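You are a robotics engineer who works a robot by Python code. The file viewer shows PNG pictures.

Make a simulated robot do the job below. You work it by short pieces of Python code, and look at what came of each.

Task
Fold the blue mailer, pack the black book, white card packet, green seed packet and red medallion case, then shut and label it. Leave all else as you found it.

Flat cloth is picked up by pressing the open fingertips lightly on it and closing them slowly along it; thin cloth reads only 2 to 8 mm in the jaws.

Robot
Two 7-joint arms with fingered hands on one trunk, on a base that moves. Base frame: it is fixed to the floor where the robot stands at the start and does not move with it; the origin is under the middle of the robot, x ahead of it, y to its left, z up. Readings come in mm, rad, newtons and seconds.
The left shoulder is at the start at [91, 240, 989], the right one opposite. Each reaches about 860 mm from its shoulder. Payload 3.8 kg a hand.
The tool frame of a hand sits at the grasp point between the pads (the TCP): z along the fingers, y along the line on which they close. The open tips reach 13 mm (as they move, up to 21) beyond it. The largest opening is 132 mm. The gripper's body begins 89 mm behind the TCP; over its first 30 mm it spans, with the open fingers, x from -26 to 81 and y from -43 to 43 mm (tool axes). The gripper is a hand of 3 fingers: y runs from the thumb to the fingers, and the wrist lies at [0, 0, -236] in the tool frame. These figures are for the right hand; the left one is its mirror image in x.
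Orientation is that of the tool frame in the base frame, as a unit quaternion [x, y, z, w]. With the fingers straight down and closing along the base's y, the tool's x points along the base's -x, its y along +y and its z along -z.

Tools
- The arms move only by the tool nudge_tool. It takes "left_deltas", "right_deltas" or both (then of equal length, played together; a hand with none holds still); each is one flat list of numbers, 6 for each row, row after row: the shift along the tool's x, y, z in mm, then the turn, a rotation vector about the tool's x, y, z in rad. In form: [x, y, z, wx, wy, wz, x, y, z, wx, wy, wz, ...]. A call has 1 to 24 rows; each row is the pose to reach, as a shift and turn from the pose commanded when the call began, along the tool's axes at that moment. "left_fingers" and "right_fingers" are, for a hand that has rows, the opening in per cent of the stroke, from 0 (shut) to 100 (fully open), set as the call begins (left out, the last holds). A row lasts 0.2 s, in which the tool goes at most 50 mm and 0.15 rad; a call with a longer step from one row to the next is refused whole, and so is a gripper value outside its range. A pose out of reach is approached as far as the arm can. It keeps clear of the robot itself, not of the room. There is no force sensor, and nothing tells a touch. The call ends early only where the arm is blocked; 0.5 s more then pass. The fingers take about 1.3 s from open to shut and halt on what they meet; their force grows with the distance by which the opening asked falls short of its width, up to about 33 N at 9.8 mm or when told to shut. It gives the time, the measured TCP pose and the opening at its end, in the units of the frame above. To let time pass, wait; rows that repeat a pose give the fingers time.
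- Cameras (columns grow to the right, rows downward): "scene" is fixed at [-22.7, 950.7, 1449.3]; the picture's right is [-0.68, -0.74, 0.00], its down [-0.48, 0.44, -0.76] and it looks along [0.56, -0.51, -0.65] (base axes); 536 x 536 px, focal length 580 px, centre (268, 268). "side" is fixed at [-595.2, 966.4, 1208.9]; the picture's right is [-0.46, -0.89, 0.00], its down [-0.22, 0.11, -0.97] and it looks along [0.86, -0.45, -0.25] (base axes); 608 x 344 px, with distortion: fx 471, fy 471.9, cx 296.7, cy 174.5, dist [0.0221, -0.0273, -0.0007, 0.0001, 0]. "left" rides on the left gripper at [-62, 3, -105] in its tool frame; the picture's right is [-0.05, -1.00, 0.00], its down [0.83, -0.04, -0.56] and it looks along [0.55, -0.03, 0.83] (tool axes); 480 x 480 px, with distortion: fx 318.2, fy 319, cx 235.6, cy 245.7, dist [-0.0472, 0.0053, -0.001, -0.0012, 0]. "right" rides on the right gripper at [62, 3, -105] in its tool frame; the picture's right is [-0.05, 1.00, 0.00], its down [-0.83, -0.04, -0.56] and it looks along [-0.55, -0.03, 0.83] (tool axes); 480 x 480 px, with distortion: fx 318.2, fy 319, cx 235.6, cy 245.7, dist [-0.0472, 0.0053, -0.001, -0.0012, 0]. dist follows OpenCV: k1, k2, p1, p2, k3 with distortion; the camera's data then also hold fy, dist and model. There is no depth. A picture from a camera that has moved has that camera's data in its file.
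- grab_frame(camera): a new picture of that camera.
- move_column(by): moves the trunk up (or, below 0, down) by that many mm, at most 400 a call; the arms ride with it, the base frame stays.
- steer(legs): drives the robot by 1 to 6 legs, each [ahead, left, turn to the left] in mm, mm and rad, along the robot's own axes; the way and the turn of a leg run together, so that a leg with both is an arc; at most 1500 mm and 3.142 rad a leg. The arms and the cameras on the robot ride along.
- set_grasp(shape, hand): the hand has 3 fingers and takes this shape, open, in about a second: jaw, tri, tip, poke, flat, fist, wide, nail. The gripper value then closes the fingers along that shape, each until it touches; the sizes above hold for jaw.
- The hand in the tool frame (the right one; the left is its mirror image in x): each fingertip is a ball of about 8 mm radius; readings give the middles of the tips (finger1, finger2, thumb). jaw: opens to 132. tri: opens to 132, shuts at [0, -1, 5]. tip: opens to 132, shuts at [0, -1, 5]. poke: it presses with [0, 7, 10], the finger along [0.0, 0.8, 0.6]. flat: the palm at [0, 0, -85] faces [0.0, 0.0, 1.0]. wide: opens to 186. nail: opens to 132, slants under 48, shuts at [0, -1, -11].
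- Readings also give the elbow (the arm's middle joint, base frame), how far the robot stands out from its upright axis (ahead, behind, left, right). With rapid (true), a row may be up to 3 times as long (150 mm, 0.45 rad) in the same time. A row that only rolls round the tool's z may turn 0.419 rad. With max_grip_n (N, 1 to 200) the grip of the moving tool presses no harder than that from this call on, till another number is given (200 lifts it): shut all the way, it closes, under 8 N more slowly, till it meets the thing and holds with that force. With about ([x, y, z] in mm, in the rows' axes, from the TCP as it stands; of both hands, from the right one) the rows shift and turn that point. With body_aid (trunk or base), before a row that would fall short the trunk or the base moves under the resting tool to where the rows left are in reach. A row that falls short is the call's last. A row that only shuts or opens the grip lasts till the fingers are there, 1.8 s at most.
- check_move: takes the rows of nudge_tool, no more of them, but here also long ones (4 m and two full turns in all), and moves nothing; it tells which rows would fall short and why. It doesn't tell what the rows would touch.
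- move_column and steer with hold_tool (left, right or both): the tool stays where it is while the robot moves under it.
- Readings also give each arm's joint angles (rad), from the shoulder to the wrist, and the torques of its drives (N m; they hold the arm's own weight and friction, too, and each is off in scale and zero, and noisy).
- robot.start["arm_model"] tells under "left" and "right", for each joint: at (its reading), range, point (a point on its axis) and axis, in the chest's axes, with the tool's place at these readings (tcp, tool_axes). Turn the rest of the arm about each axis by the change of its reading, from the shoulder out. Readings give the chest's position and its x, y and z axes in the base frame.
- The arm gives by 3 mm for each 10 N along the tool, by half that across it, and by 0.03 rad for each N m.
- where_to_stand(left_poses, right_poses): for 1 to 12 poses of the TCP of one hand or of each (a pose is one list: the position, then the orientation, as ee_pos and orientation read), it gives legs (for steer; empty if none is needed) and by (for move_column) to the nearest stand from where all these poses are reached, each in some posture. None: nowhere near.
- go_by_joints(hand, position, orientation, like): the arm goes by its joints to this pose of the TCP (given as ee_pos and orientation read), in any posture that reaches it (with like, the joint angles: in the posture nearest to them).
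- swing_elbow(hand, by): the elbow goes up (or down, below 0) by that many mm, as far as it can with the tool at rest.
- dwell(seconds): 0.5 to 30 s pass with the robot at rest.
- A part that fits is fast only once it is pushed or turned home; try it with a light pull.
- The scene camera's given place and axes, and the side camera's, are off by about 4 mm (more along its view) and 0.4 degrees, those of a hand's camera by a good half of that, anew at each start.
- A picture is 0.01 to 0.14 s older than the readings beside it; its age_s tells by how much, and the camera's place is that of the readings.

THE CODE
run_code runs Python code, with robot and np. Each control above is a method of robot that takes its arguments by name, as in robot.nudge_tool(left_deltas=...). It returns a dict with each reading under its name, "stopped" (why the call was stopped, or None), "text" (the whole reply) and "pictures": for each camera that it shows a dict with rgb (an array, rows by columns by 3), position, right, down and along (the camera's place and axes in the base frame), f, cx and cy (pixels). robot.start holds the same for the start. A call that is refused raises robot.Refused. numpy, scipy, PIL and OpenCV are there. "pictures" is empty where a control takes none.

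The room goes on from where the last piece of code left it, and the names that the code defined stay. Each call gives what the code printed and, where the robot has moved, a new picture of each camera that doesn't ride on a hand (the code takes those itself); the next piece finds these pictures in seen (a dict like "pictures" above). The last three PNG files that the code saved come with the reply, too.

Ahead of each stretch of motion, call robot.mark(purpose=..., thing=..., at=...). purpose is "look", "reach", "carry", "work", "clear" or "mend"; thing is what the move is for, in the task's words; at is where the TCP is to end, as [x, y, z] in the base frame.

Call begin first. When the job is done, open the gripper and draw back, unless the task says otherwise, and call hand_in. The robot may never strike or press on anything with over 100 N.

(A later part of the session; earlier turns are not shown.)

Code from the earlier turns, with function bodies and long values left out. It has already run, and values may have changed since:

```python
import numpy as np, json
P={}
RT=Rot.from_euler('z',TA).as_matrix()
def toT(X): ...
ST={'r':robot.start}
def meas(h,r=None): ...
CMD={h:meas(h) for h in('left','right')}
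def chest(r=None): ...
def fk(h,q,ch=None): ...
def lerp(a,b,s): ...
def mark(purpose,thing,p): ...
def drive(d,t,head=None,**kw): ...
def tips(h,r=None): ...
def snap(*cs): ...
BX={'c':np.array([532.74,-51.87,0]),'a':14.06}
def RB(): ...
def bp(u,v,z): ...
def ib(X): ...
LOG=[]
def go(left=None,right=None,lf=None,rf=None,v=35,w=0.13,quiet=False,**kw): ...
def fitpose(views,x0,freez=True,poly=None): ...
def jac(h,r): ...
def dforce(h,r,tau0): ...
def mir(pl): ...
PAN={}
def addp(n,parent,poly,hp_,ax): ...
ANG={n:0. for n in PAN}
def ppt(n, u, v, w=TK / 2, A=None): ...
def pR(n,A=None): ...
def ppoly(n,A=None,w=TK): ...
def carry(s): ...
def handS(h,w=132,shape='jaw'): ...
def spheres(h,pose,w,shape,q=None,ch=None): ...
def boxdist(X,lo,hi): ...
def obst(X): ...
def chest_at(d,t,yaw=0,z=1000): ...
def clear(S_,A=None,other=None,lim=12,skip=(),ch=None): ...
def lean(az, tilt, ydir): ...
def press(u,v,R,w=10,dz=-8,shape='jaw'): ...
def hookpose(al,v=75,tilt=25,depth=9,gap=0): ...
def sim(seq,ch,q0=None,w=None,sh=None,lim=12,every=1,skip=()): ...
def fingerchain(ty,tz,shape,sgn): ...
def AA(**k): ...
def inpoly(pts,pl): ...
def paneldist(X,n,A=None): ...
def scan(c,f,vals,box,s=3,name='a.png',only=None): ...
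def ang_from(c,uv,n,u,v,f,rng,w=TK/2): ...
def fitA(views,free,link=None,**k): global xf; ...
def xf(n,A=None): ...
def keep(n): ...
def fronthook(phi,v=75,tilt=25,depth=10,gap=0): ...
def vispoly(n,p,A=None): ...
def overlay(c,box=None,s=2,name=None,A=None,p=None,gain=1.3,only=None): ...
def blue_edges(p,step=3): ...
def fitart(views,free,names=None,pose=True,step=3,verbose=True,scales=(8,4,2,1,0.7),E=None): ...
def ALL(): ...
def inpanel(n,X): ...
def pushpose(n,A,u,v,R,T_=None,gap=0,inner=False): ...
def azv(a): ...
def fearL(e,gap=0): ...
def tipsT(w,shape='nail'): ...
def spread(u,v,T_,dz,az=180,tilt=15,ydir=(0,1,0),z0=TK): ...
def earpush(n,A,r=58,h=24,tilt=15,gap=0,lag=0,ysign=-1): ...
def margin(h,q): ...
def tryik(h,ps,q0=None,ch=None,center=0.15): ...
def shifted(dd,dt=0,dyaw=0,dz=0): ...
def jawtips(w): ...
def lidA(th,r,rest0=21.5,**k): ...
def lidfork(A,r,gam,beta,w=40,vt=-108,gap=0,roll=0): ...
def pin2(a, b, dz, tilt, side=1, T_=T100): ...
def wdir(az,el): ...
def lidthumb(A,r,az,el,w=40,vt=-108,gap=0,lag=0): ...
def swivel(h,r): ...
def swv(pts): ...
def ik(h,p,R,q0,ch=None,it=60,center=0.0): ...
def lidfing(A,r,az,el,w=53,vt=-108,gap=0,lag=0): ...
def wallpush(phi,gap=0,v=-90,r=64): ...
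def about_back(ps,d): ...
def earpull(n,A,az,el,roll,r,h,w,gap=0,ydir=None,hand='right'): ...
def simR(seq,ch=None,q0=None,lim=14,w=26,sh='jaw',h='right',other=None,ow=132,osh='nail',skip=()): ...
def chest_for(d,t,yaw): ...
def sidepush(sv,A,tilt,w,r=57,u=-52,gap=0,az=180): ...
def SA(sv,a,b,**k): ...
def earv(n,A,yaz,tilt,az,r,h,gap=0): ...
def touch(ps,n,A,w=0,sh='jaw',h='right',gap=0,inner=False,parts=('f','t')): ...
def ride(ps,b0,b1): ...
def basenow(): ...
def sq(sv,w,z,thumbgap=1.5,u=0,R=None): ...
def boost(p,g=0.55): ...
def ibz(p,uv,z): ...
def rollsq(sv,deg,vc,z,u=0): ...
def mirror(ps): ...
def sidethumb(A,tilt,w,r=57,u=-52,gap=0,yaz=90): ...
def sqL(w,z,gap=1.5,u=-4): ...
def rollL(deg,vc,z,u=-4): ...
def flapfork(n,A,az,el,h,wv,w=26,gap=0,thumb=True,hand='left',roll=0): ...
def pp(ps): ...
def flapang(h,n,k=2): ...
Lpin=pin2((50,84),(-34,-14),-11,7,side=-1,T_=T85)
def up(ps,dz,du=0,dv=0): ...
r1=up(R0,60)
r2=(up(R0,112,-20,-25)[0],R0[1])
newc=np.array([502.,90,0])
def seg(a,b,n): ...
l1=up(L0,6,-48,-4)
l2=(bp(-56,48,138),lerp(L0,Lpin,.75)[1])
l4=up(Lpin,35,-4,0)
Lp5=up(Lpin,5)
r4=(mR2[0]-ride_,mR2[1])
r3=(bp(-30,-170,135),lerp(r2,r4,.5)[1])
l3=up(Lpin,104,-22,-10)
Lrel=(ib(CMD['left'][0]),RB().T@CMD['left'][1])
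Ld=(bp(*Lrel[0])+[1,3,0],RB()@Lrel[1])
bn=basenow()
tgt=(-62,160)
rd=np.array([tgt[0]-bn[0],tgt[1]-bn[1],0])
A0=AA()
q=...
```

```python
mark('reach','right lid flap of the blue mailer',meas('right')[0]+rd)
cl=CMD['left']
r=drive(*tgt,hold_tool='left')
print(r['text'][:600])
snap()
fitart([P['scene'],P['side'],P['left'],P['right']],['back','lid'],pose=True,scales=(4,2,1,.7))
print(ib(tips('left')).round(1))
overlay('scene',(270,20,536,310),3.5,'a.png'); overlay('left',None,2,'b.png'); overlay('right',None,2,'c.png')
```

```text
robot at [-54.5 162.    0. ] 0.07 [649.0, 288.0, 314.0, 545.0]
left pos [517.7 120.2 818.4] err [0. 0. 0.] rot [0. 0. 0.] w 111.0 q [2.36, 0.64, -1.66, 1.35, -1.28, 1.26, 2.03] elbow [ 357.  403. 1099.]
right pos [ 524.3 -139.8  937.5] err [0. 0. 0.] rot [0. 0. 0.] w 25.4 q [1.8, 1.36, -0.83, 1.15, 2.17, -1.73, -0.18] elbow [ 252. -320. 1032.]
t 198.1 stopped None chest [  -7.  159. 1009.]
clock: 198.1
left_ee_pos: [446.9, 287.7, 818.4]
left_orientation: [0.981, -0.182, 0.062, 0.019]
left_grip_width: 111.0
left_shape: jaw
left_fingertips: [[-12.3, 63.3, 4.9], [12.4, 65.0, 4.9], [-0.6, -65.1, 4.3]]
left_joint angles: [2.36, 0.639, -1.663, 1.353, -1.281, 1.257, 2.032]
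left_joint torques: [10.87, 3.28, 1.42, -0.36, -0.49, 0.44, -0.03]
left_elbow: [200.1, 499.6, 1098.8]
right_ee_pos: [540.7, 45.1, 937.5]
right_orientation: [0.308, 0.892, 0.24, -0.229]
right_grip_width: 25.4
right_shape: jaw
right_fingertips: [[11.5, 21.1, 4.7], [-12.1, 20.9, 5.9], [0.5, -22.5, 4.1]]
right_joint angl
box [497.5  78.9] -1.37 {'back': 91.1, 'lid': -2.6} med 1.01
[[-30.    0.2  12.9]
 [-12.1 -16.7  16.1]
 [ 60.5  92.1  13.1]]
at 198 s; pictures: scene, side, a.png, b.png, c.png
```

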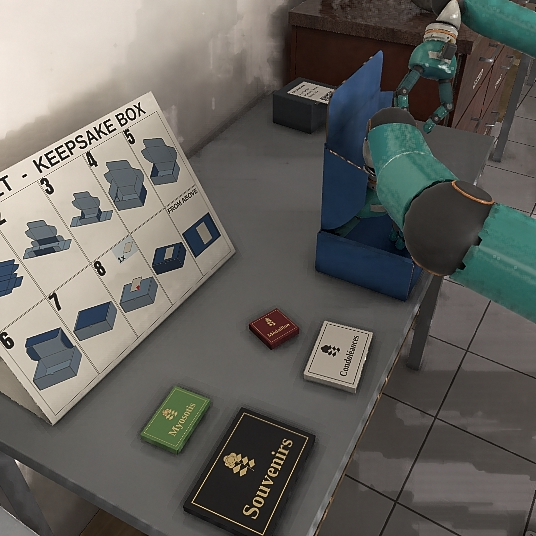

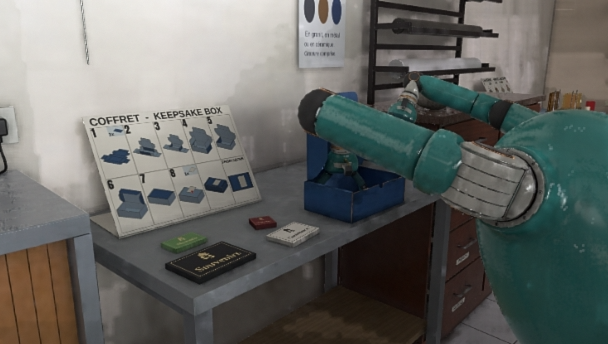

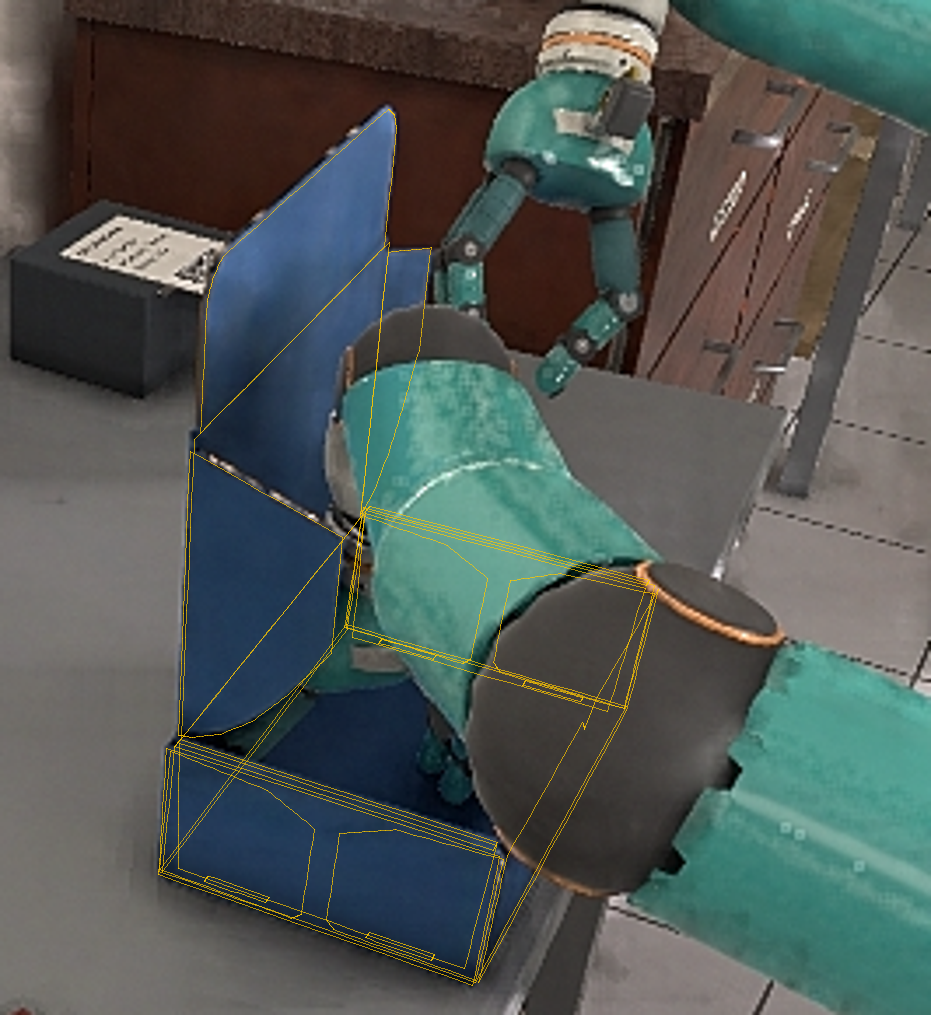

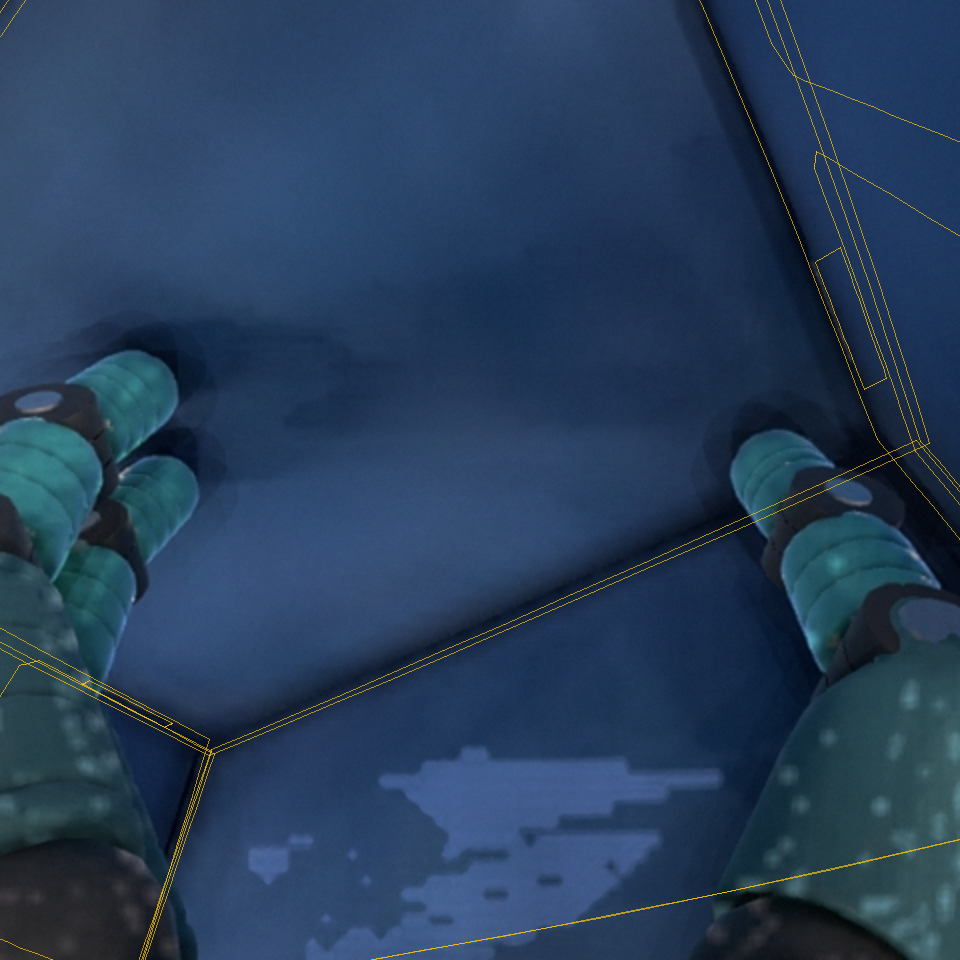

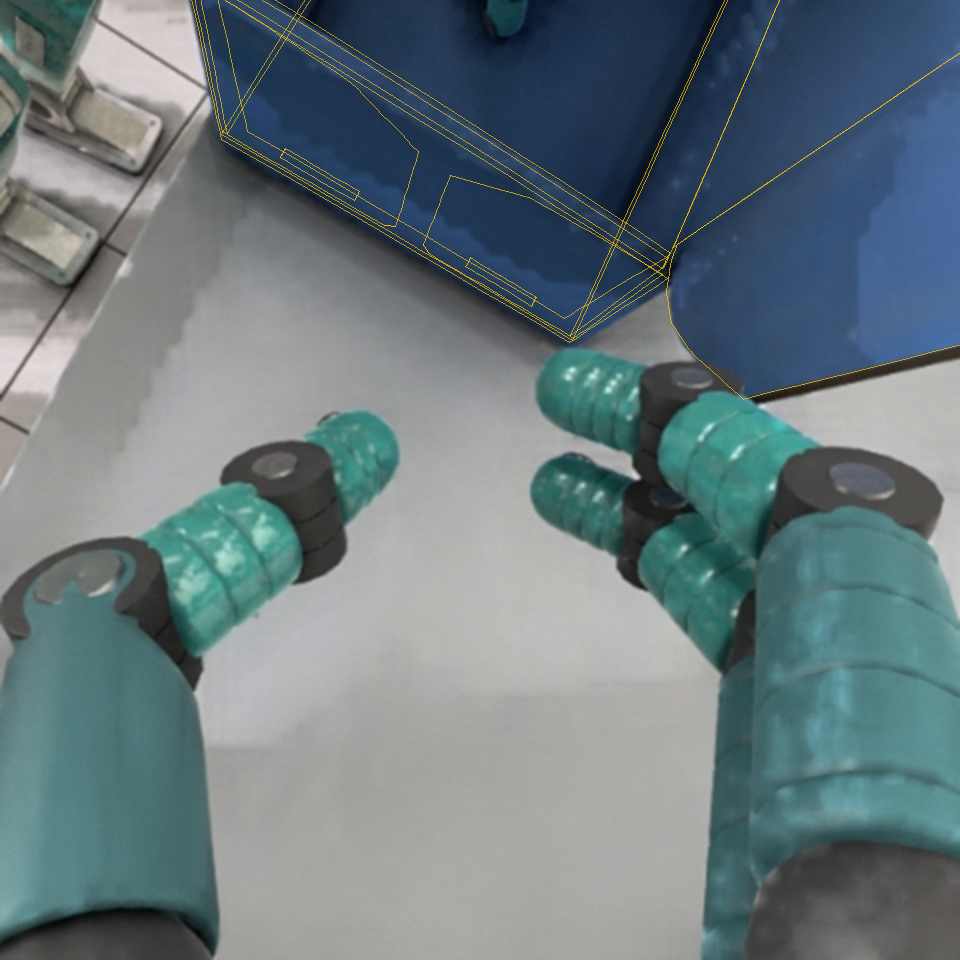

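```python
def chof(r): return toT(r['chest position']), RT.T@np.array(r[[k for k in r if k.startswith('chest') and k!='chest position'][0]]).T if False else None
print([k for k in ST['r'] if 'chest' in k])
for r_,c_ in LOG[-6:]:
    print(r_['clock'],np.round(r_['left_joint angles'],2).tolist(),r_['left_joint torques'])
print(ST['r']['left_joint angles'],ST['r']['left_joint torques'])
```

```text
['chest position', 'chest axes']
182.4 [2.12, 1.38, -1.48, 1.82, -1.37, 0.39, 1.55] [12.78, 1.38, 7.85, -0.35, 0.09, -1.11, -0.11]
183.3 [2.15, 1.36, -1.5, 1.84, -1.46, 0.38, 1.66] [12.56, 1.61, 7.41, -1.07, 0.01, -1.1, -0.14]
185.1 [1.86, 1.41, -1.16, 1.66, -0.85, 0.64, 0.85] [13.03, 5.98, 7.12, 0.3, 0.11, -0.77, 0.04]
187.8 [2.46, 1.07, -1.53, 1.64, -1.23, 1.24, 1.83] [15.28, 2.42, 6.09, -2.25, -0.05, -0.41, -0.04]
190.3 [2.28, 0.68, -1.64, 1.11, -1.27, 1.31, 1.69] [11.28, 1.63, 2.4, -0.97, -0.15, -0.39, 0.01]
192.6 [2.2, 0.81, -1.62, 0.91, -1.25, 1.37, 1.41] [10.43, 4.61, 1.38, -0.78, -0.93, 0.25, -0.02]
[2.36, 0.639, -1.663, 1.353, -1.281, 1.257, 2.032] [10.87, 3.28, 1.42, -0.36, -0.49, 0.44, -0.03]
at 198 s; pictures: none, as the robot has not moved
```

```python
CMD['left']=cl; CMD['right']=(meas('right')[0]-[-2.6,0.6,3.7],meas('right')[1])
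A0=AA()
tabR=[(0,-104,28,44,44,7,89),(15,-105,28,44,44,0,91),(35,-107,28,45,45,0,93),(60,-111,28,47,47,0,93),(85,-116,28,50,48,0,91),(110,-123,28,53,50,0,89),(135,-130,28,56,52,0,88)]
AF=[AA(flapR=t[0],back=t[6],lid=-1) for t in tabR]
PFr=[flapfork('flapR',A,t[1],t[2],t[3],t[4],gap=t[5],thumb=False,hand='right') for t,A in zip(tabR,AF)]
FaR=(PFr[0][0]+RB()@[-2,-48,10],PFr[0][1])
simR([(lerp(CMD['right'],FaR,.33),A0),(lerp(CMD['right'],FaR,.66),A0),(FaR,A0),(lerp(FaR,PFr[0],.5),A0)]+list(zip(PFr,AF)),h='right',ow=112,osh='jaw',lim=22)
Lp=up(CMD['left'],-6)
mark('reach','right lid flap of the blue mailer',PFr[0][0])
go(left=[Lp],right=[FaR],v=30,w=0.15)
print(ST['r']['left_joint torques'])
snap()
fitart([P['scene'],P['side'],P['left'],P['right']],['back','lid'],pose=True,scales=(4,2,1,.7))
overlay('right',None,2,'c.png')
```

```text
0 ok m0.40 j5 q7 -0.1 elb [ 242. -323. 1056.] cab 120 ['f2-flapR 12']
1 ok m0.31 j5 q7 0.1 elb [ 232. -333. 1043.] cab 98 ['f2-flapR 5']
2 ok m0.25 j5 q7 0.3 elb [ 217. -345. 1028.] cab 86 ['f2-flapR 14']
3 ok m0.26 j5 q7 0.3 elb [ 221. -343. 1026.] cab 107 ['f2-flapR 11']
4 ok m0.28 j5 q7 0.4 elb [ 226. -339. 1024.] cab 124 ['f2-flapR 7']
5 ok m0.29 j5 q7 0.4 elb [ 204. -354. 1024.] cab 130 ['f2-flapR 0']
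6 ok m0.32 j5 q7 0.5 elb [ 184. -365. 1025.] cab 136 ['f2-flapR 0']
7 ok m0.39 j5 q7 0.6 elb [ 163. -374. 1026.] cab 154 ['f2-flapR 0']
8 ok m0.52 j5 q7 0.8 elb [ 153. -379. 1028.] cab 185 ['f2-flapR 0']
9 ok m0.49 j4 q7 1.2 elb [ 154. -378. 1031.] cab 222 ['f2-flapR 0']
10 ok m0.39 j4 q7 1.7 elb [ 172. -370. 1035.] cab 242 ['f2-flapR 0']
left pos [518.4 119.8 817.2] err [ 3.2 -2.3 13.7] rot [-0.3 -0.6  0.2] w 109.9 q [2.36, 0.64, -1.66, 1.35, -1.28, 1.26, 2.03] elbow [ 357.  404. 1097.]
right pos [ 567.4 -120.   947.3] err [-2.3  1.5  3.6] rot [-0.1 -0.1 -0.2] w 25.4 q [1.57, 1.46, -0.78, 1.26, 2.52, -1.25, 0.38] elbow [ 216. -345. 1012.]
t 199.8 stopped None chest [  -8.  160. 1006.]
[10.64, 2.0, 2.05, -0.37, -0.23, -0.47, -0.01]
box [496.6  80.5] -2.02 {'back': 91.6, 'lid': -3.1} med 0.77
at 200 s; pictures: scene, side, c.png
```

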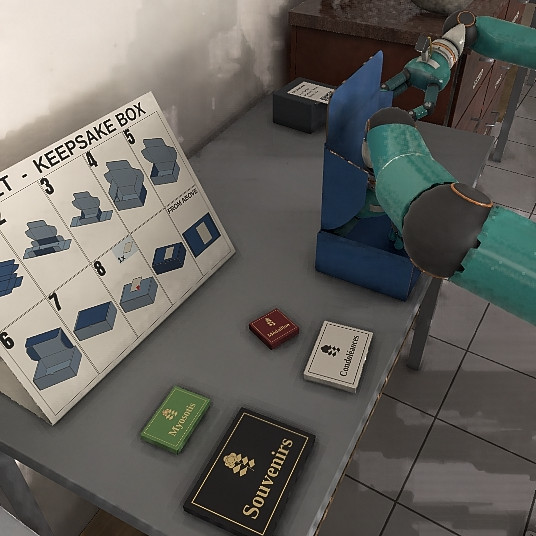

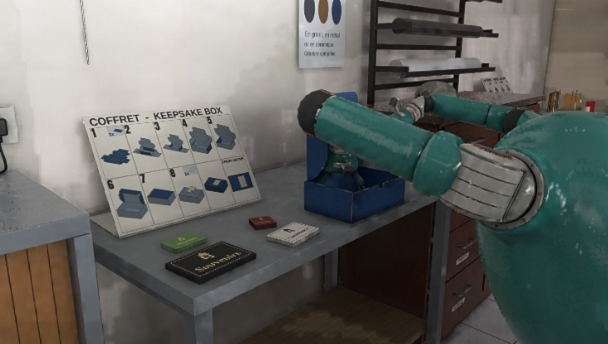

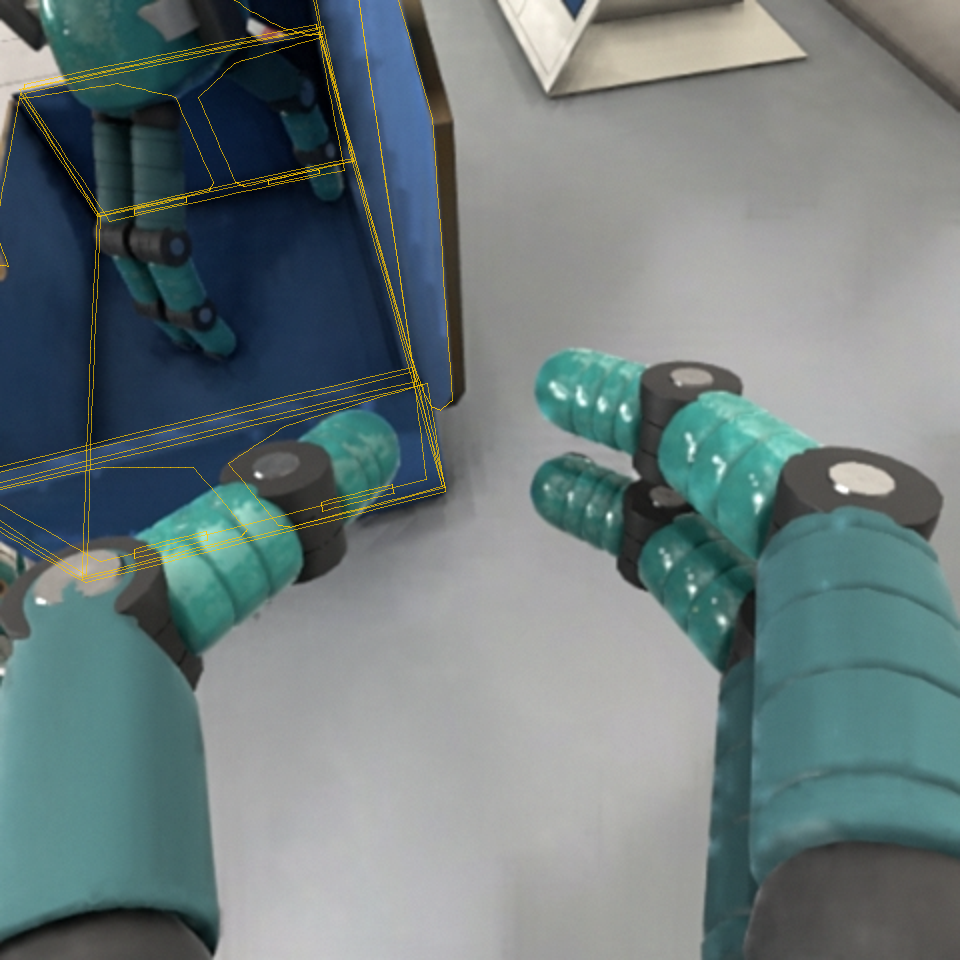

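```python
def Jz(h,r):
    q=np.array(r[h+'_joint angles']); P_,R_,pts,ax=fk(h,q,chest(r)); return np.cross(ax,P_-pts)/1000, pts, ax, P_
def greg(h,r):
    J,pts,ax,P_=Jz(h,r); ms=[(pts[1]+pts[3])/2,pts[3],(pts[3]+pts[5])/2,pts[5],P_]; lk=[2,3,4,6,7]
    return np.array([[np.cross(ax[j],c-pts[j])[2]/1000*9.81*(j<k) for c,k in zip(ms,lk)] for j in range(7)])
GM={}
for h in('left','right'):
    Rr=[r for r,c in LOG if np.linalg.norm(meas(h,r)[0]-c[h][0])<5.5 and meas(h,r)[0][2]>880]
    G=np.array([greg(h,r) for r in Rr]); T_=np.array([r[h+'_joint torques'] for r in Rr])
    co=[]
    for j in range(7):
        X=np.c_[G[:,j],np.ones(len(G))]; c=np.linalg.solve(X.T@X+1e-3*np.eye(6),X.T@T_[:,j]); co.append(c)
    GM[h]=np.array(co); print(h,len(Rr),(np.einsum('njk,jk->nj',np.concatenate([G,np.ones((len(G),7,1))],2),GM[h])-T_).std(0).round(2))
def force(h,r=None):
    r=r or ST['r']; res=np.array(r[h+'_joint torques'])-(np.c_[greg(h,r),np.ones(7)]*GM[h]).sum(1); J=Jz(h,r)[0]; w=np.array([1,1,1,1,2,2,2.])
    return -np.linalg.lstsq(J*w[:,None],res*w,rcond=None)[0]
for r_,c_ in LOG[-9:]: print(r_['clock'],'L',force('left',r_).round(0),(meas('left',r_)[0]-c_['left'][0]).round(0),'R',force('right',r_).round(0),(meas('right',r_)[0]-c_['right'][0]).round(0))
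```

```text
left 14 [0.63 0.64 0.31 0.5  0.2  0.17 0.06]
right 16 [0.31 0.32 0.32 0.37 0.12 0.15 0.04]
178.6 L [-1. -0.  0.] [ 1. -1.  1.] R [-1.  1. 14.] [ 1.  1. 13.]
180.7 L [ 3.  2. -2.] [1. 2. 0.] R [-2.  0. 13.] [ 1.  1. 12.]
182.4 L [-0.  2.  0.] [-0.  1.  1.] R [ 1. -2. 15.] [ 2.  1. 13.]
183.3 L [-2.  1.  1.] [-1.  2.  2.] R [ 1. -2. 13.] [ 2.  1. 13.]
185.1 L [ 1. -2. -0.] [2. 0. 2.] R [ 1. -1. 13.] [ 2.  1. 12.]
187.8 L [ 0. -0. -1.] [2. 0. 0.] R [-0.  0.  0.] [1. 2. 2.]
190.3 L [-2.  2. 13.] [2. 1. 7.] R [-0. -0.  0.] [-2.  1.  4.]
192.6 L [-1. -4. 12.] [ 2. -2.  9.] R [-0.  0.  0.] [-3.  1.  4.]
199.8 L [-2.  2. 13.] [ 3. -2. 14.] R [-0.  0. -0.] [-2.  1.  4.]
at 200 s; pictures: none, as the robot has not moved
```

```python
PFr=[flapfork('flapR',A,t[1],t[2],t[3],t[4],gap=t[5],thumb=False,hand='right') for t,A in zip(tabR,AF)]
PFr=[up(p,-3,1.5,-1) for p in PFr]
go(right=[PFr[0]],v=25,quiet=True)
mark('work','right lid flap of the blue mailer',PFr[-1][0])
go(right=PFr[1:4],v=10)
snap(); ANG['flapR']=48; ANG['lid']=4; ANG['back']=93
fitart([P['scene'],P['side'],P['left'],P['right']],['back','lid'],pose=True)
print(flapang('right','flapR',0),flapang('right','flapR',1),force('right').round(1))
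overlay('scene',(270,20,536,310),3.5,'a.png'); overlay('right',None,2,'c.png')
```

```text
left pos [517.8 120.1 816.3] err [ 2.5 -2.  12.8] rot [ 0.  -0.6 -0. ] w 112.3 q [2.37, 0.64, -1.66, 1.35, -1.28, 1.26, 2.04] elbow [ 354.  399. 1095.]
right pos [513.  -63.8 935.8] err [-2.5 -1.1  2.7] rot [-0.  -0.1 -0.3] w 25.4 q [1.37, 1.68, -0.72, 1.79, 2.52, -0.8, 0.58] elbow [ 159. -373. 1035.]
t 202.7 stopped None chest [  -8.  159. 1006.]
box [491.2  81.2] -1.81 {'back': 86.2, 'lid': 12.2} med 2.36
(np.float64(53.54671281854709), array([ 227.2, -143.1,   26.8])) (np.float64(48.9064344289647), array([ 207. , -153.2,   33.6])) [ 1.6 -2.7 -0.6]
at 203 s; pictures: scene, side, a.png, c.png
```

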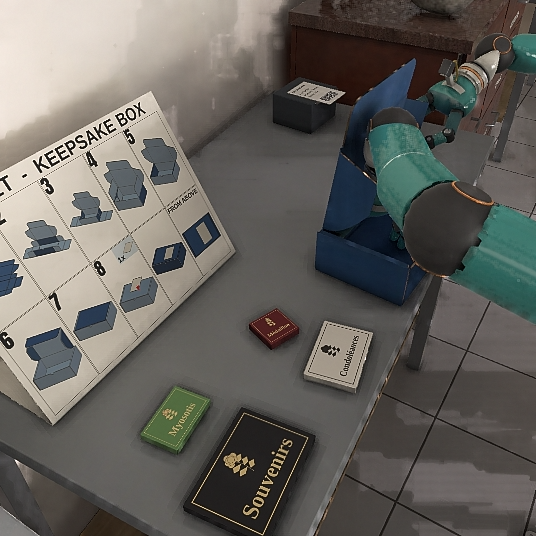

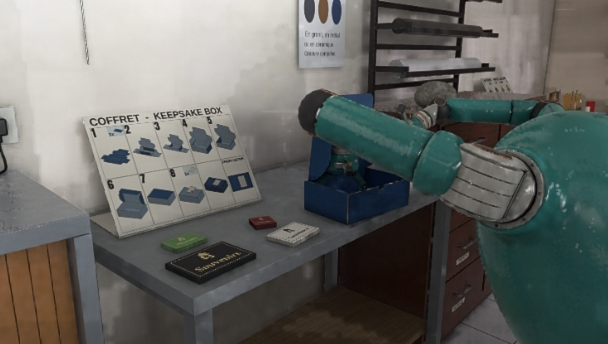

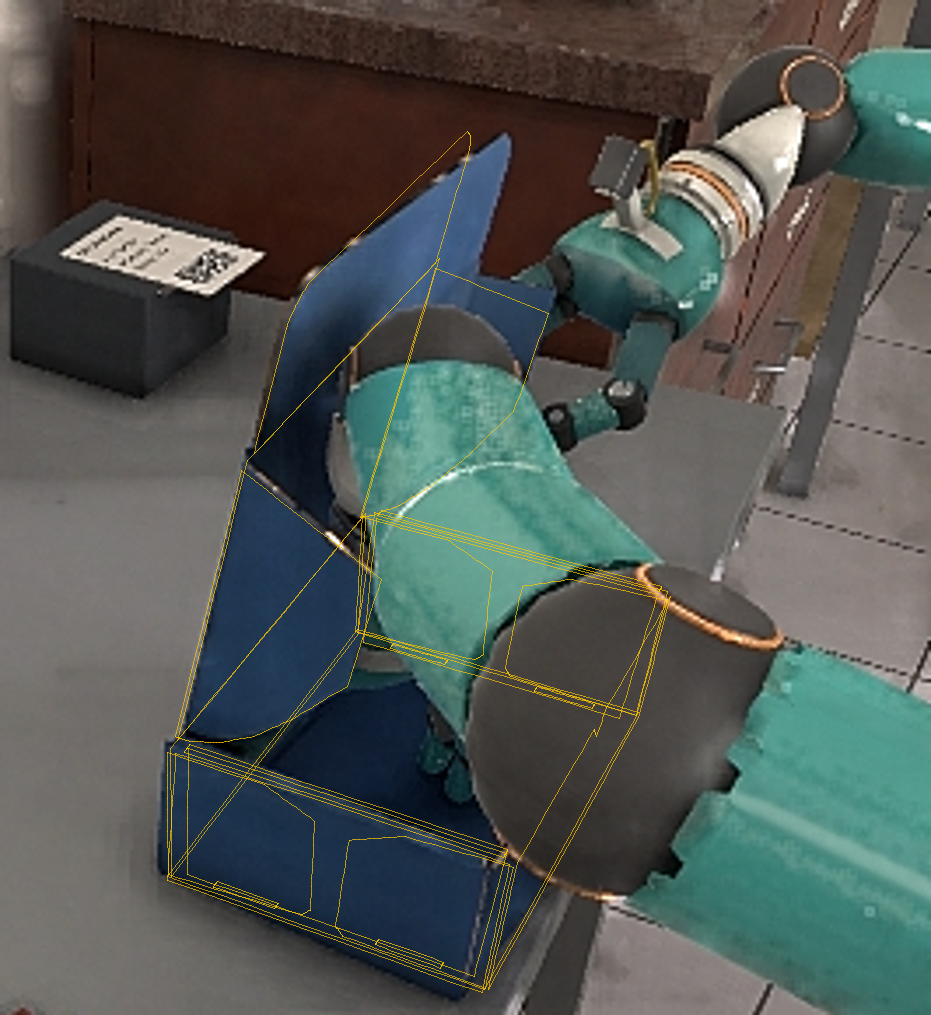

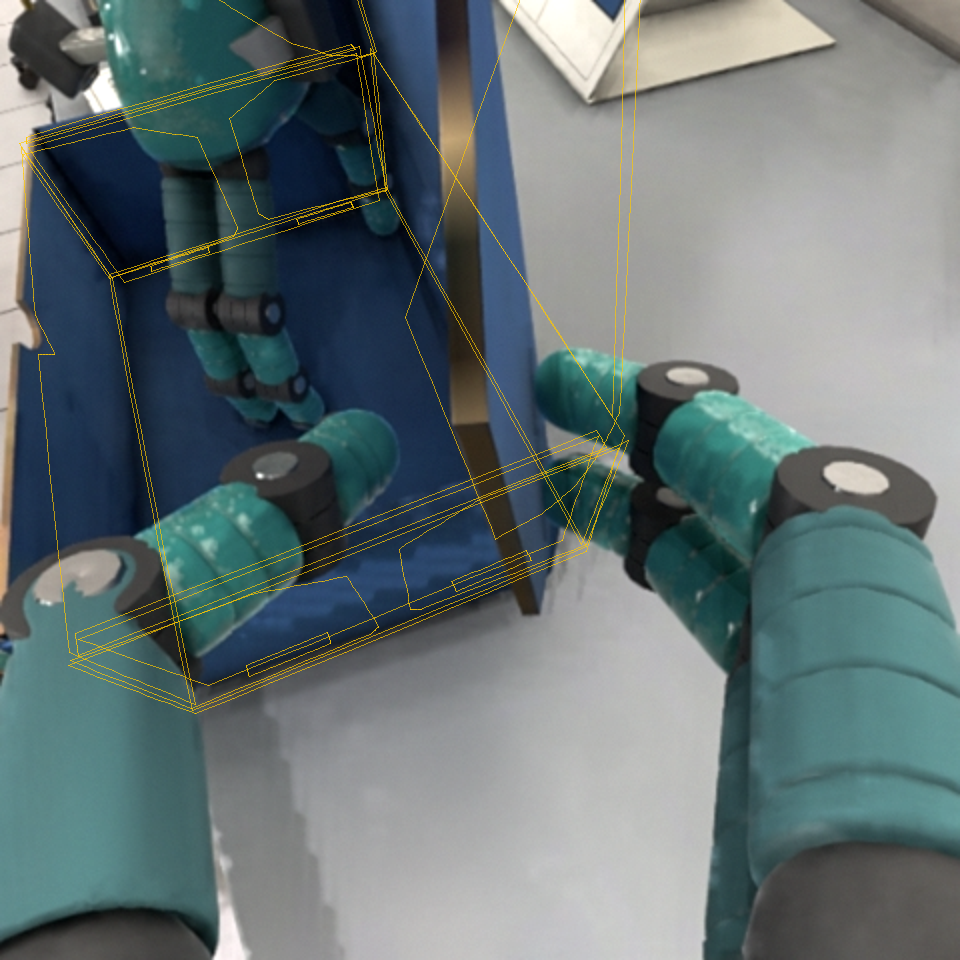

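```python
BX['c']=np.array([486.,83,0]); BX['a']=-7.; ANG.update(back=91,lid=8,flapR=36)
fitart([P['scene'],P['side'],P['left'],P['right']],['back','lid','flapR'],pose=True,scales=(5,3,2,1,.7))
print(flapang('right','flapR',0),flapang('right','flapR',1),ib(tips('left')).round(1))
overlay('scene',(270,20,536,310),3.5,'a.png'); overlay('left',None,2,'b.png'); overlay('right',None,2,'c.png')
```

```text
box [486.6  85.4] -7.65 {'back': 92.9, 'lid': 4.4, 'flapR': 34.0} med 0.97
(np.float64(16.399414055462444), array([ 223.1, -140.8,   -0. ])) (np.float64(19.622396173799054), array([ 202.6, -151.3,    5.3])) [[-19.6 -11.2  10.4]
 [  1.4 -22.9  13.7]
 [ 61.9  93.5  11.6]]
at 203 s; pictures: a.png, b.png, c.png
```

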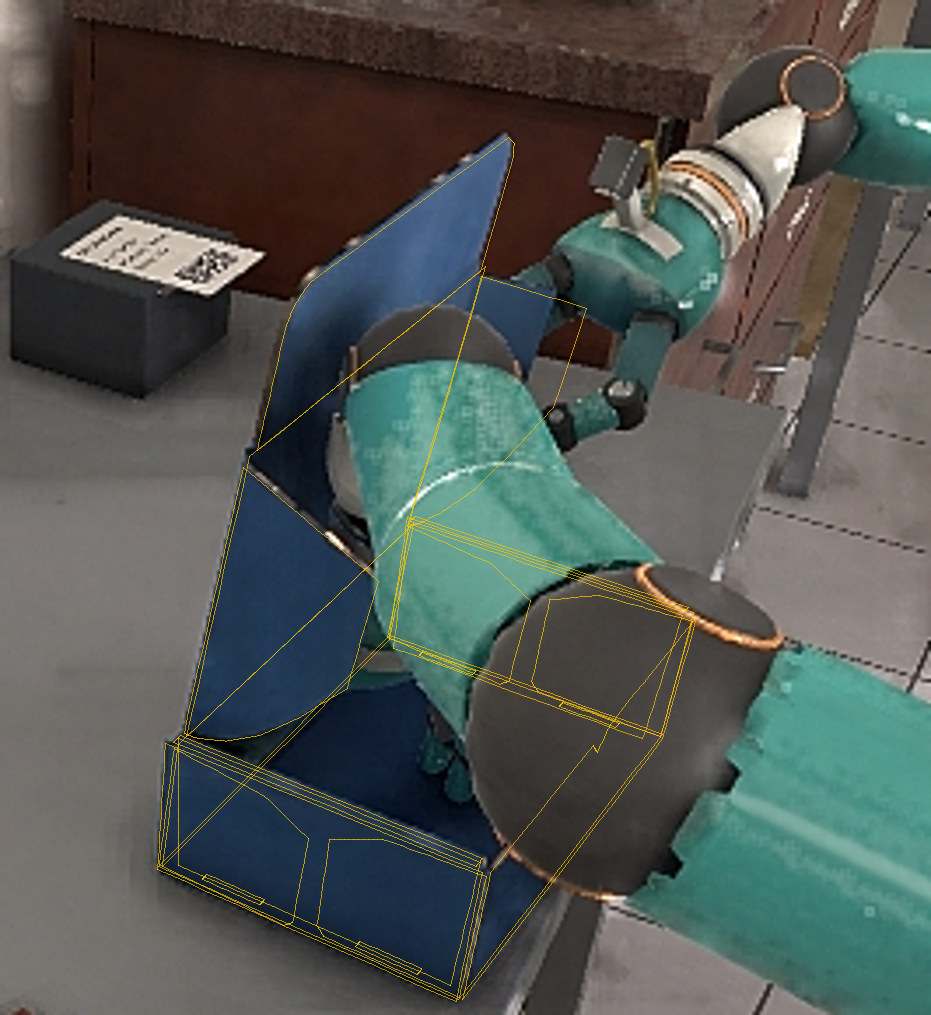

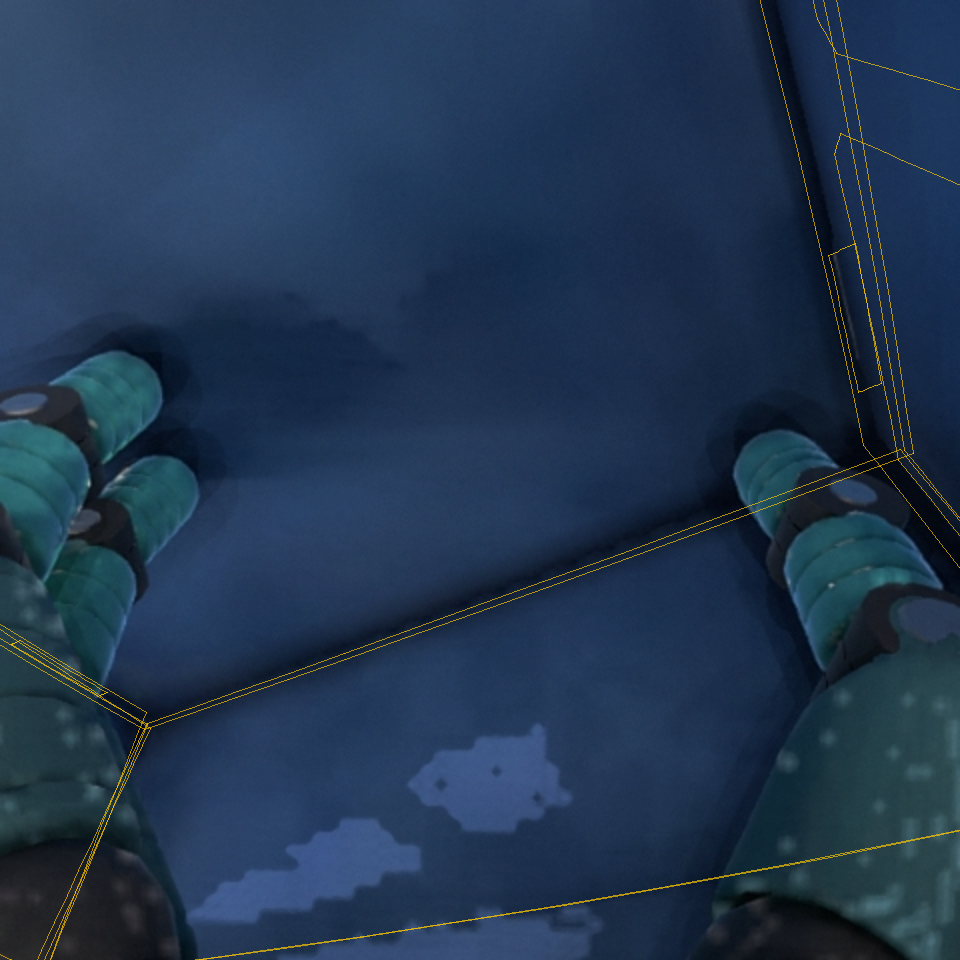

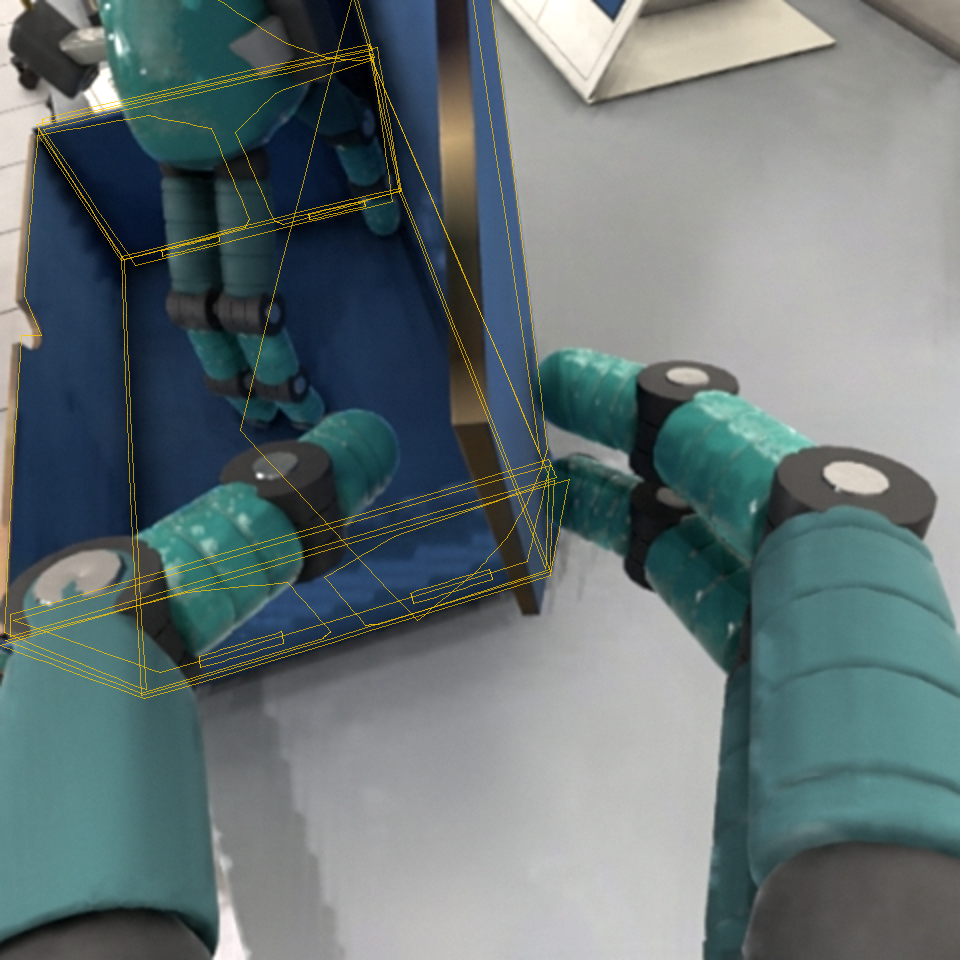

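```python
ANG['flapR']=19
tb=[(10,-102,26,60,55,92,2),(30,-104,26,61,58,92.5,3),(55,-108,26,61,58,92.5,3),(80,-113,26,61,56,92,1)]
AF=[AA(flapR=t[0],back=t[5],lid=t[6]) for t in tb]
PFr=[flapfork('flapR',A,t[1],t[2],t[3],t[4],thumb=False,hand='right') for t,A in zip(tb,AF)]
PFr=[up(p,-3,2,0) for p in PFr]
simR(list(zip(PFr,AF)),h='right',ow=112,osh='jaw',lim=22)
print(pp(CMD['right'])); [print(pp(p)) for p in PFr]
mark('work','right lid flap of the blue mailer',PFr[-1][0])
go(right=PFr,v=[14,9,10,10])
snap(); ANG['flapR']=72; ANG['lid']=3
fitart([P['scene'],P['side'],P['left'],P['right']],['back','lid'],pose=True,names=[n for n in PAN if n!='flapR'])
print(flapang('right','flapR',0),flapang('right','flapR',1),force('right').round(1))
overlay('scene',(270,20,536,310),3.5,'a.png'); overlay('right',None,2,'c.png')
```

```text
0 ok m0.28 j5 q7 0.5 elb [ 163. -375. 1023.] cab 127 ['f2-flapR 2']
1 ok m0.31 j5 q7 0.5 elb [ 141. -383. 1023.] cab 141 ['f2-flapR 2']
2 ok m0.40 j5 q7 0.7 elb [ 121. -389. 1023.] cab 171 ['f2-flapR 1']
3 ok m0.48 j4 q7 0.9 elb [ 116. -391. 1024.] cab 207 ['f2-flapR 0']
('p', [48.3, -142.9, 133.1], 'z', [0.23, 0.85, -0.47], 'y', [0.96, -0.27, 0.0])
('p', [54.2, -163.4, 147.2], 'z', [0.19, 0.88, -0.44], 'y', [0.98, -0.21, 0.0])
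('p', [32.6, -162.3, 146.1], 'z', [0.22, 0.87, -0.44], 'y', [0.97, -0.24, -0.0])
('p', [14.0, -150.5, 144.3], 'z', [0.28, 0.85, -0.44], 'y', [0.95, -0.31, -0.0])
('p', [5.2, -131.2, 145.5], 'z', [0.35, 0.83, -0.44], 'y', [0.92, -0.39, -0.0])
left pos [518.  120.1 816.5] err [ 2.8 -2.  13. ] rot [-0.3 -0.6 -0. ] w 110.8 q [2.37, 0.64, -1.66, 1.35, -1.28, 1.26, 2.03] elbow [ 354.  402. 1096.]
right pos [472.2 -46.5 946.6] err [-2.2 -1.1  1.1] rot [-0.3  0.3 -0. ] w 25.7 q [1.27, 1.89, -0.68, 2.08, 2.61, -0.51, 0.66] elbow [ 109. -381. 1083.]
t 205.4 stopped None chest [  -8.  159. 1006.]
box [484.9  85.7] -7.73 {'back': 91.4, 'lid': 6.3} med 1.03
(np.float64(75.6205455528836), array([ 239.4, -131.7,   37.9])) (np.float64(68.0711198325641), array([ 218.8, -141.1,   46.9])) [ 2.  -2.7 -1.9]
at 205 s; pictures: scene, side, a.png, c.png
```

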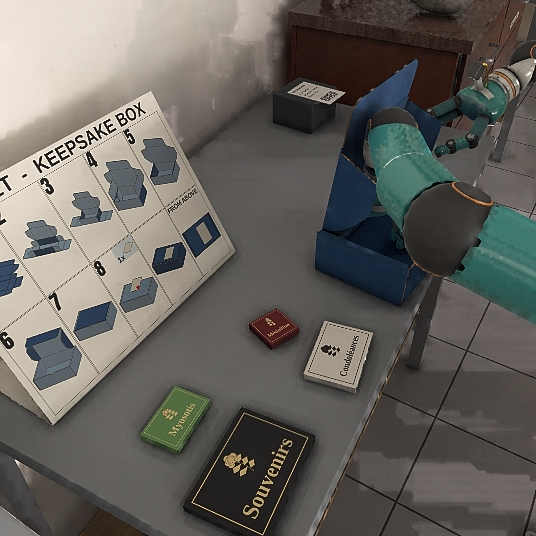

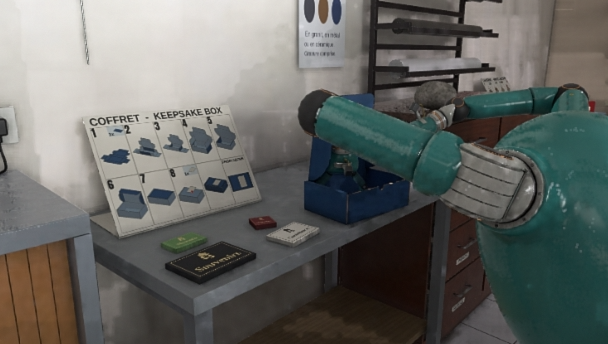

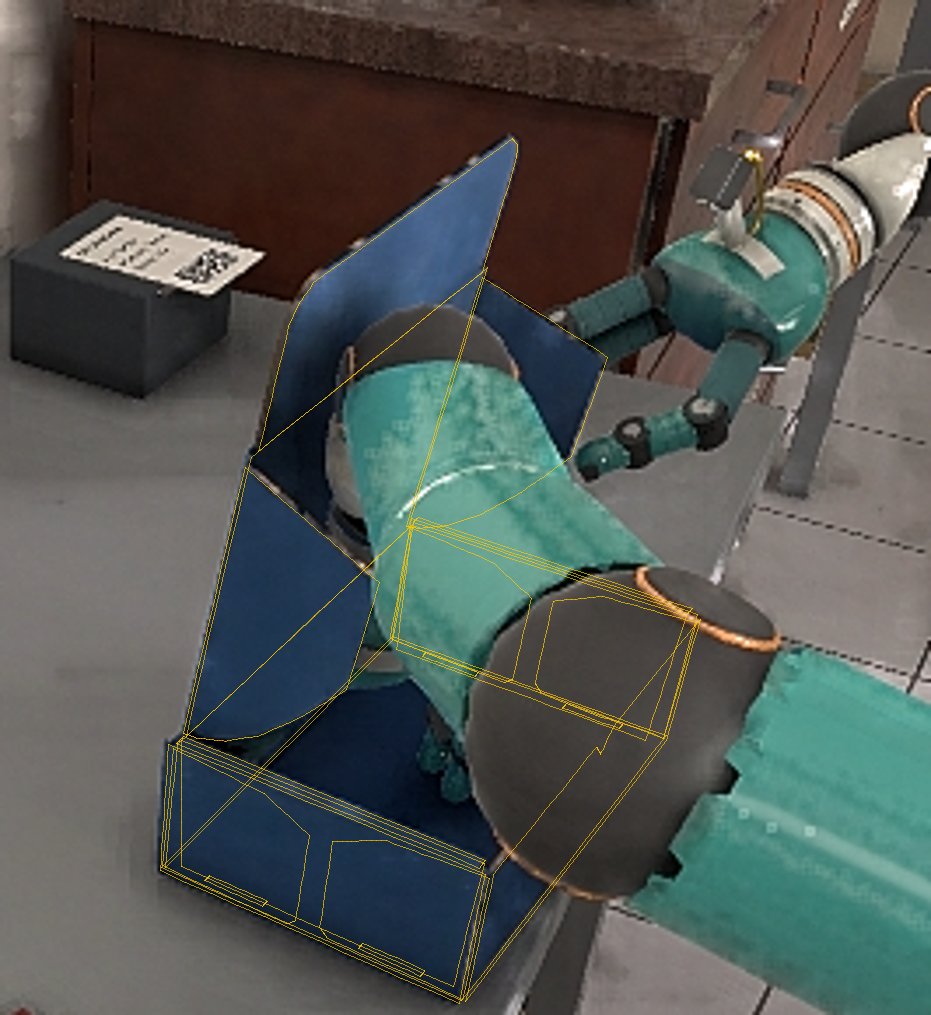

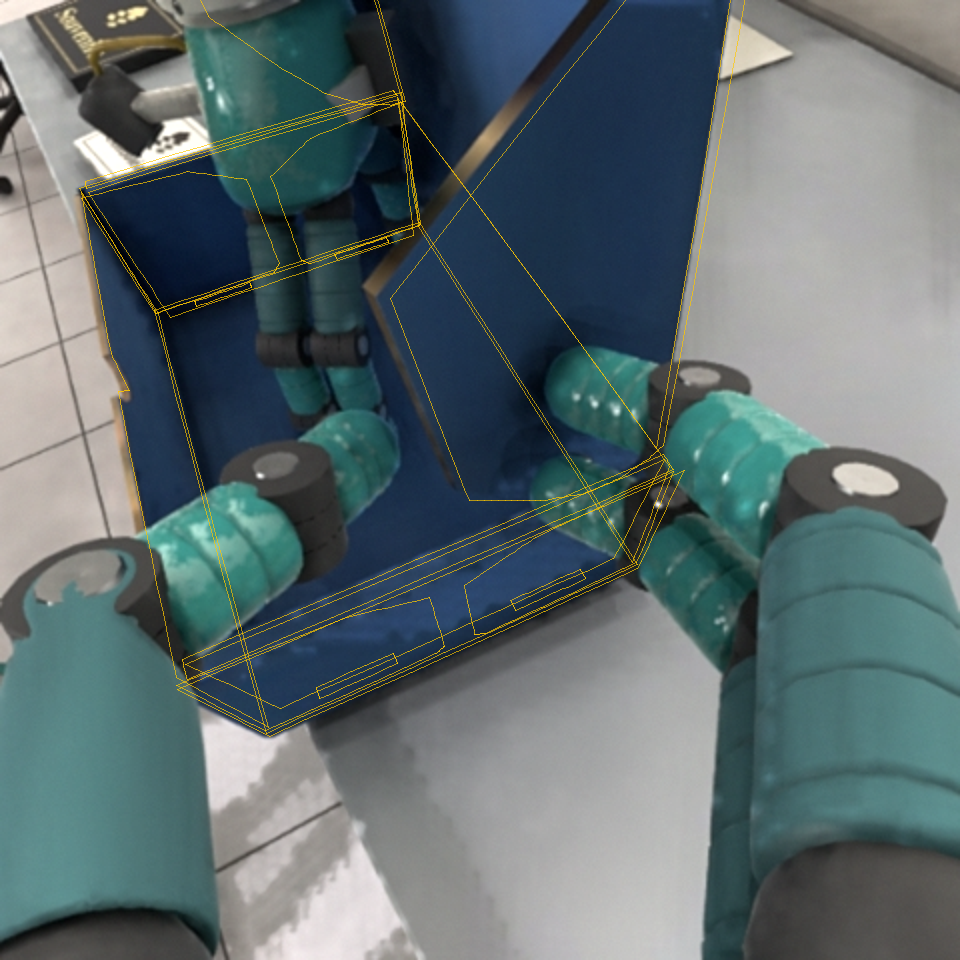

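```python
tb=[(103,-117,26,62,56,90.5,0),(120,-120,26,63,57,89.5,-1),(136,-122,26,64,58,89,-2)]
AF=[AA(flapR=t[0],back=t[5],lid=t[6]) for t in tb]
PFr=[flapfork('flapR',A,t[1],t[2],t[3],t[4],thumb=False,hand='right') for t,A in zip(tb,AF)]
PFr=[up(p,-2,2,1) for p in PFr]
simR(list(zip(PFr,AF)),h='right',ow=112,osh='jaw',lim=22)
[print(pp(p)) for p in PFr]
mark('work','right lid flap of the blue mailer',PFr[-1][0])
go(right=PFr,v=[12,11,9])
snap(); ANG['flapR']=130; ANG['lid']=-2; ANG['back']=90
fitart([P['scene'],P['side'],P['left'],P['right']],['back','lid'],pose=True,names=[n for n in PAN if n!='flapR'])
print(flapang('right','flapR',0),flapang('right','flapR',1),force('right').round(1))
overlay('scene',(270,20,536,310),3.5,'a.png'); overlay('right',None,2,'c.png')
```

```text
0 ok m0.38 j4 q7 1.2 elb [ 125. -388. 1027.] cab 241 ['f2-flapR -1']
1 ok m0.33 j4 q7 1.5 elb [ 140. -383. 1030.] cab 253 ['f2-flapR -2']
2 ok m0.32 j4 q7 1.7 elb [ 159. -375. 1032.] cab 255 ['f2-flapR -2']
('p', [3.5, -108.1, 149.9], 'z', [0.41, 0.8, -0.44], 'y', [0.89, -0.45, 0.0])
('p', [7.4, -89.2, 152.9], 'z', [0.45, 0.78, -0.44], 'y', [0.87, -0.5, 0.0])
('p', [15.5, -71.5, 155.1], 'z', [0.48, 0.76, -0.44], 'y', [0.85, -0.53, -0.0])
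left pos [518.4 120.4 816.7] err [ 3.2 -1.7 13.2] rot [-0.4 -0.5 -0.1] w 110.8 q [2.36, 0.64, -1.66, 1.35, -1.28, 1.26, 2.03] elbow [ 357.  402. 1099.]
right pos [486.6  15.3 959.9] err [-4.   2.5  4.8] rot [-0.1 -0.1 -0.1] w 25.6 q [1.51, 1.71, -0.77, 2.22, 1.61, -0.47, 1.75] elbow [ 156. -376. 1053.]
t 207.3 stopped None chest [  -8.  159. 1006.]
box [484.3  86.4] -7.61 {'back': 90.9, 'lid': -5.0} med 1.74
(np.float64(136.02277489800846), array([243.6, -72.9,  52.4])) (np.float64(128.46116598416918), array([221.8, -81.6,  55.2])) [-2.4 -2.3 -0. ]
at 207 s; pictures: scene, side, a.png, c.png
```

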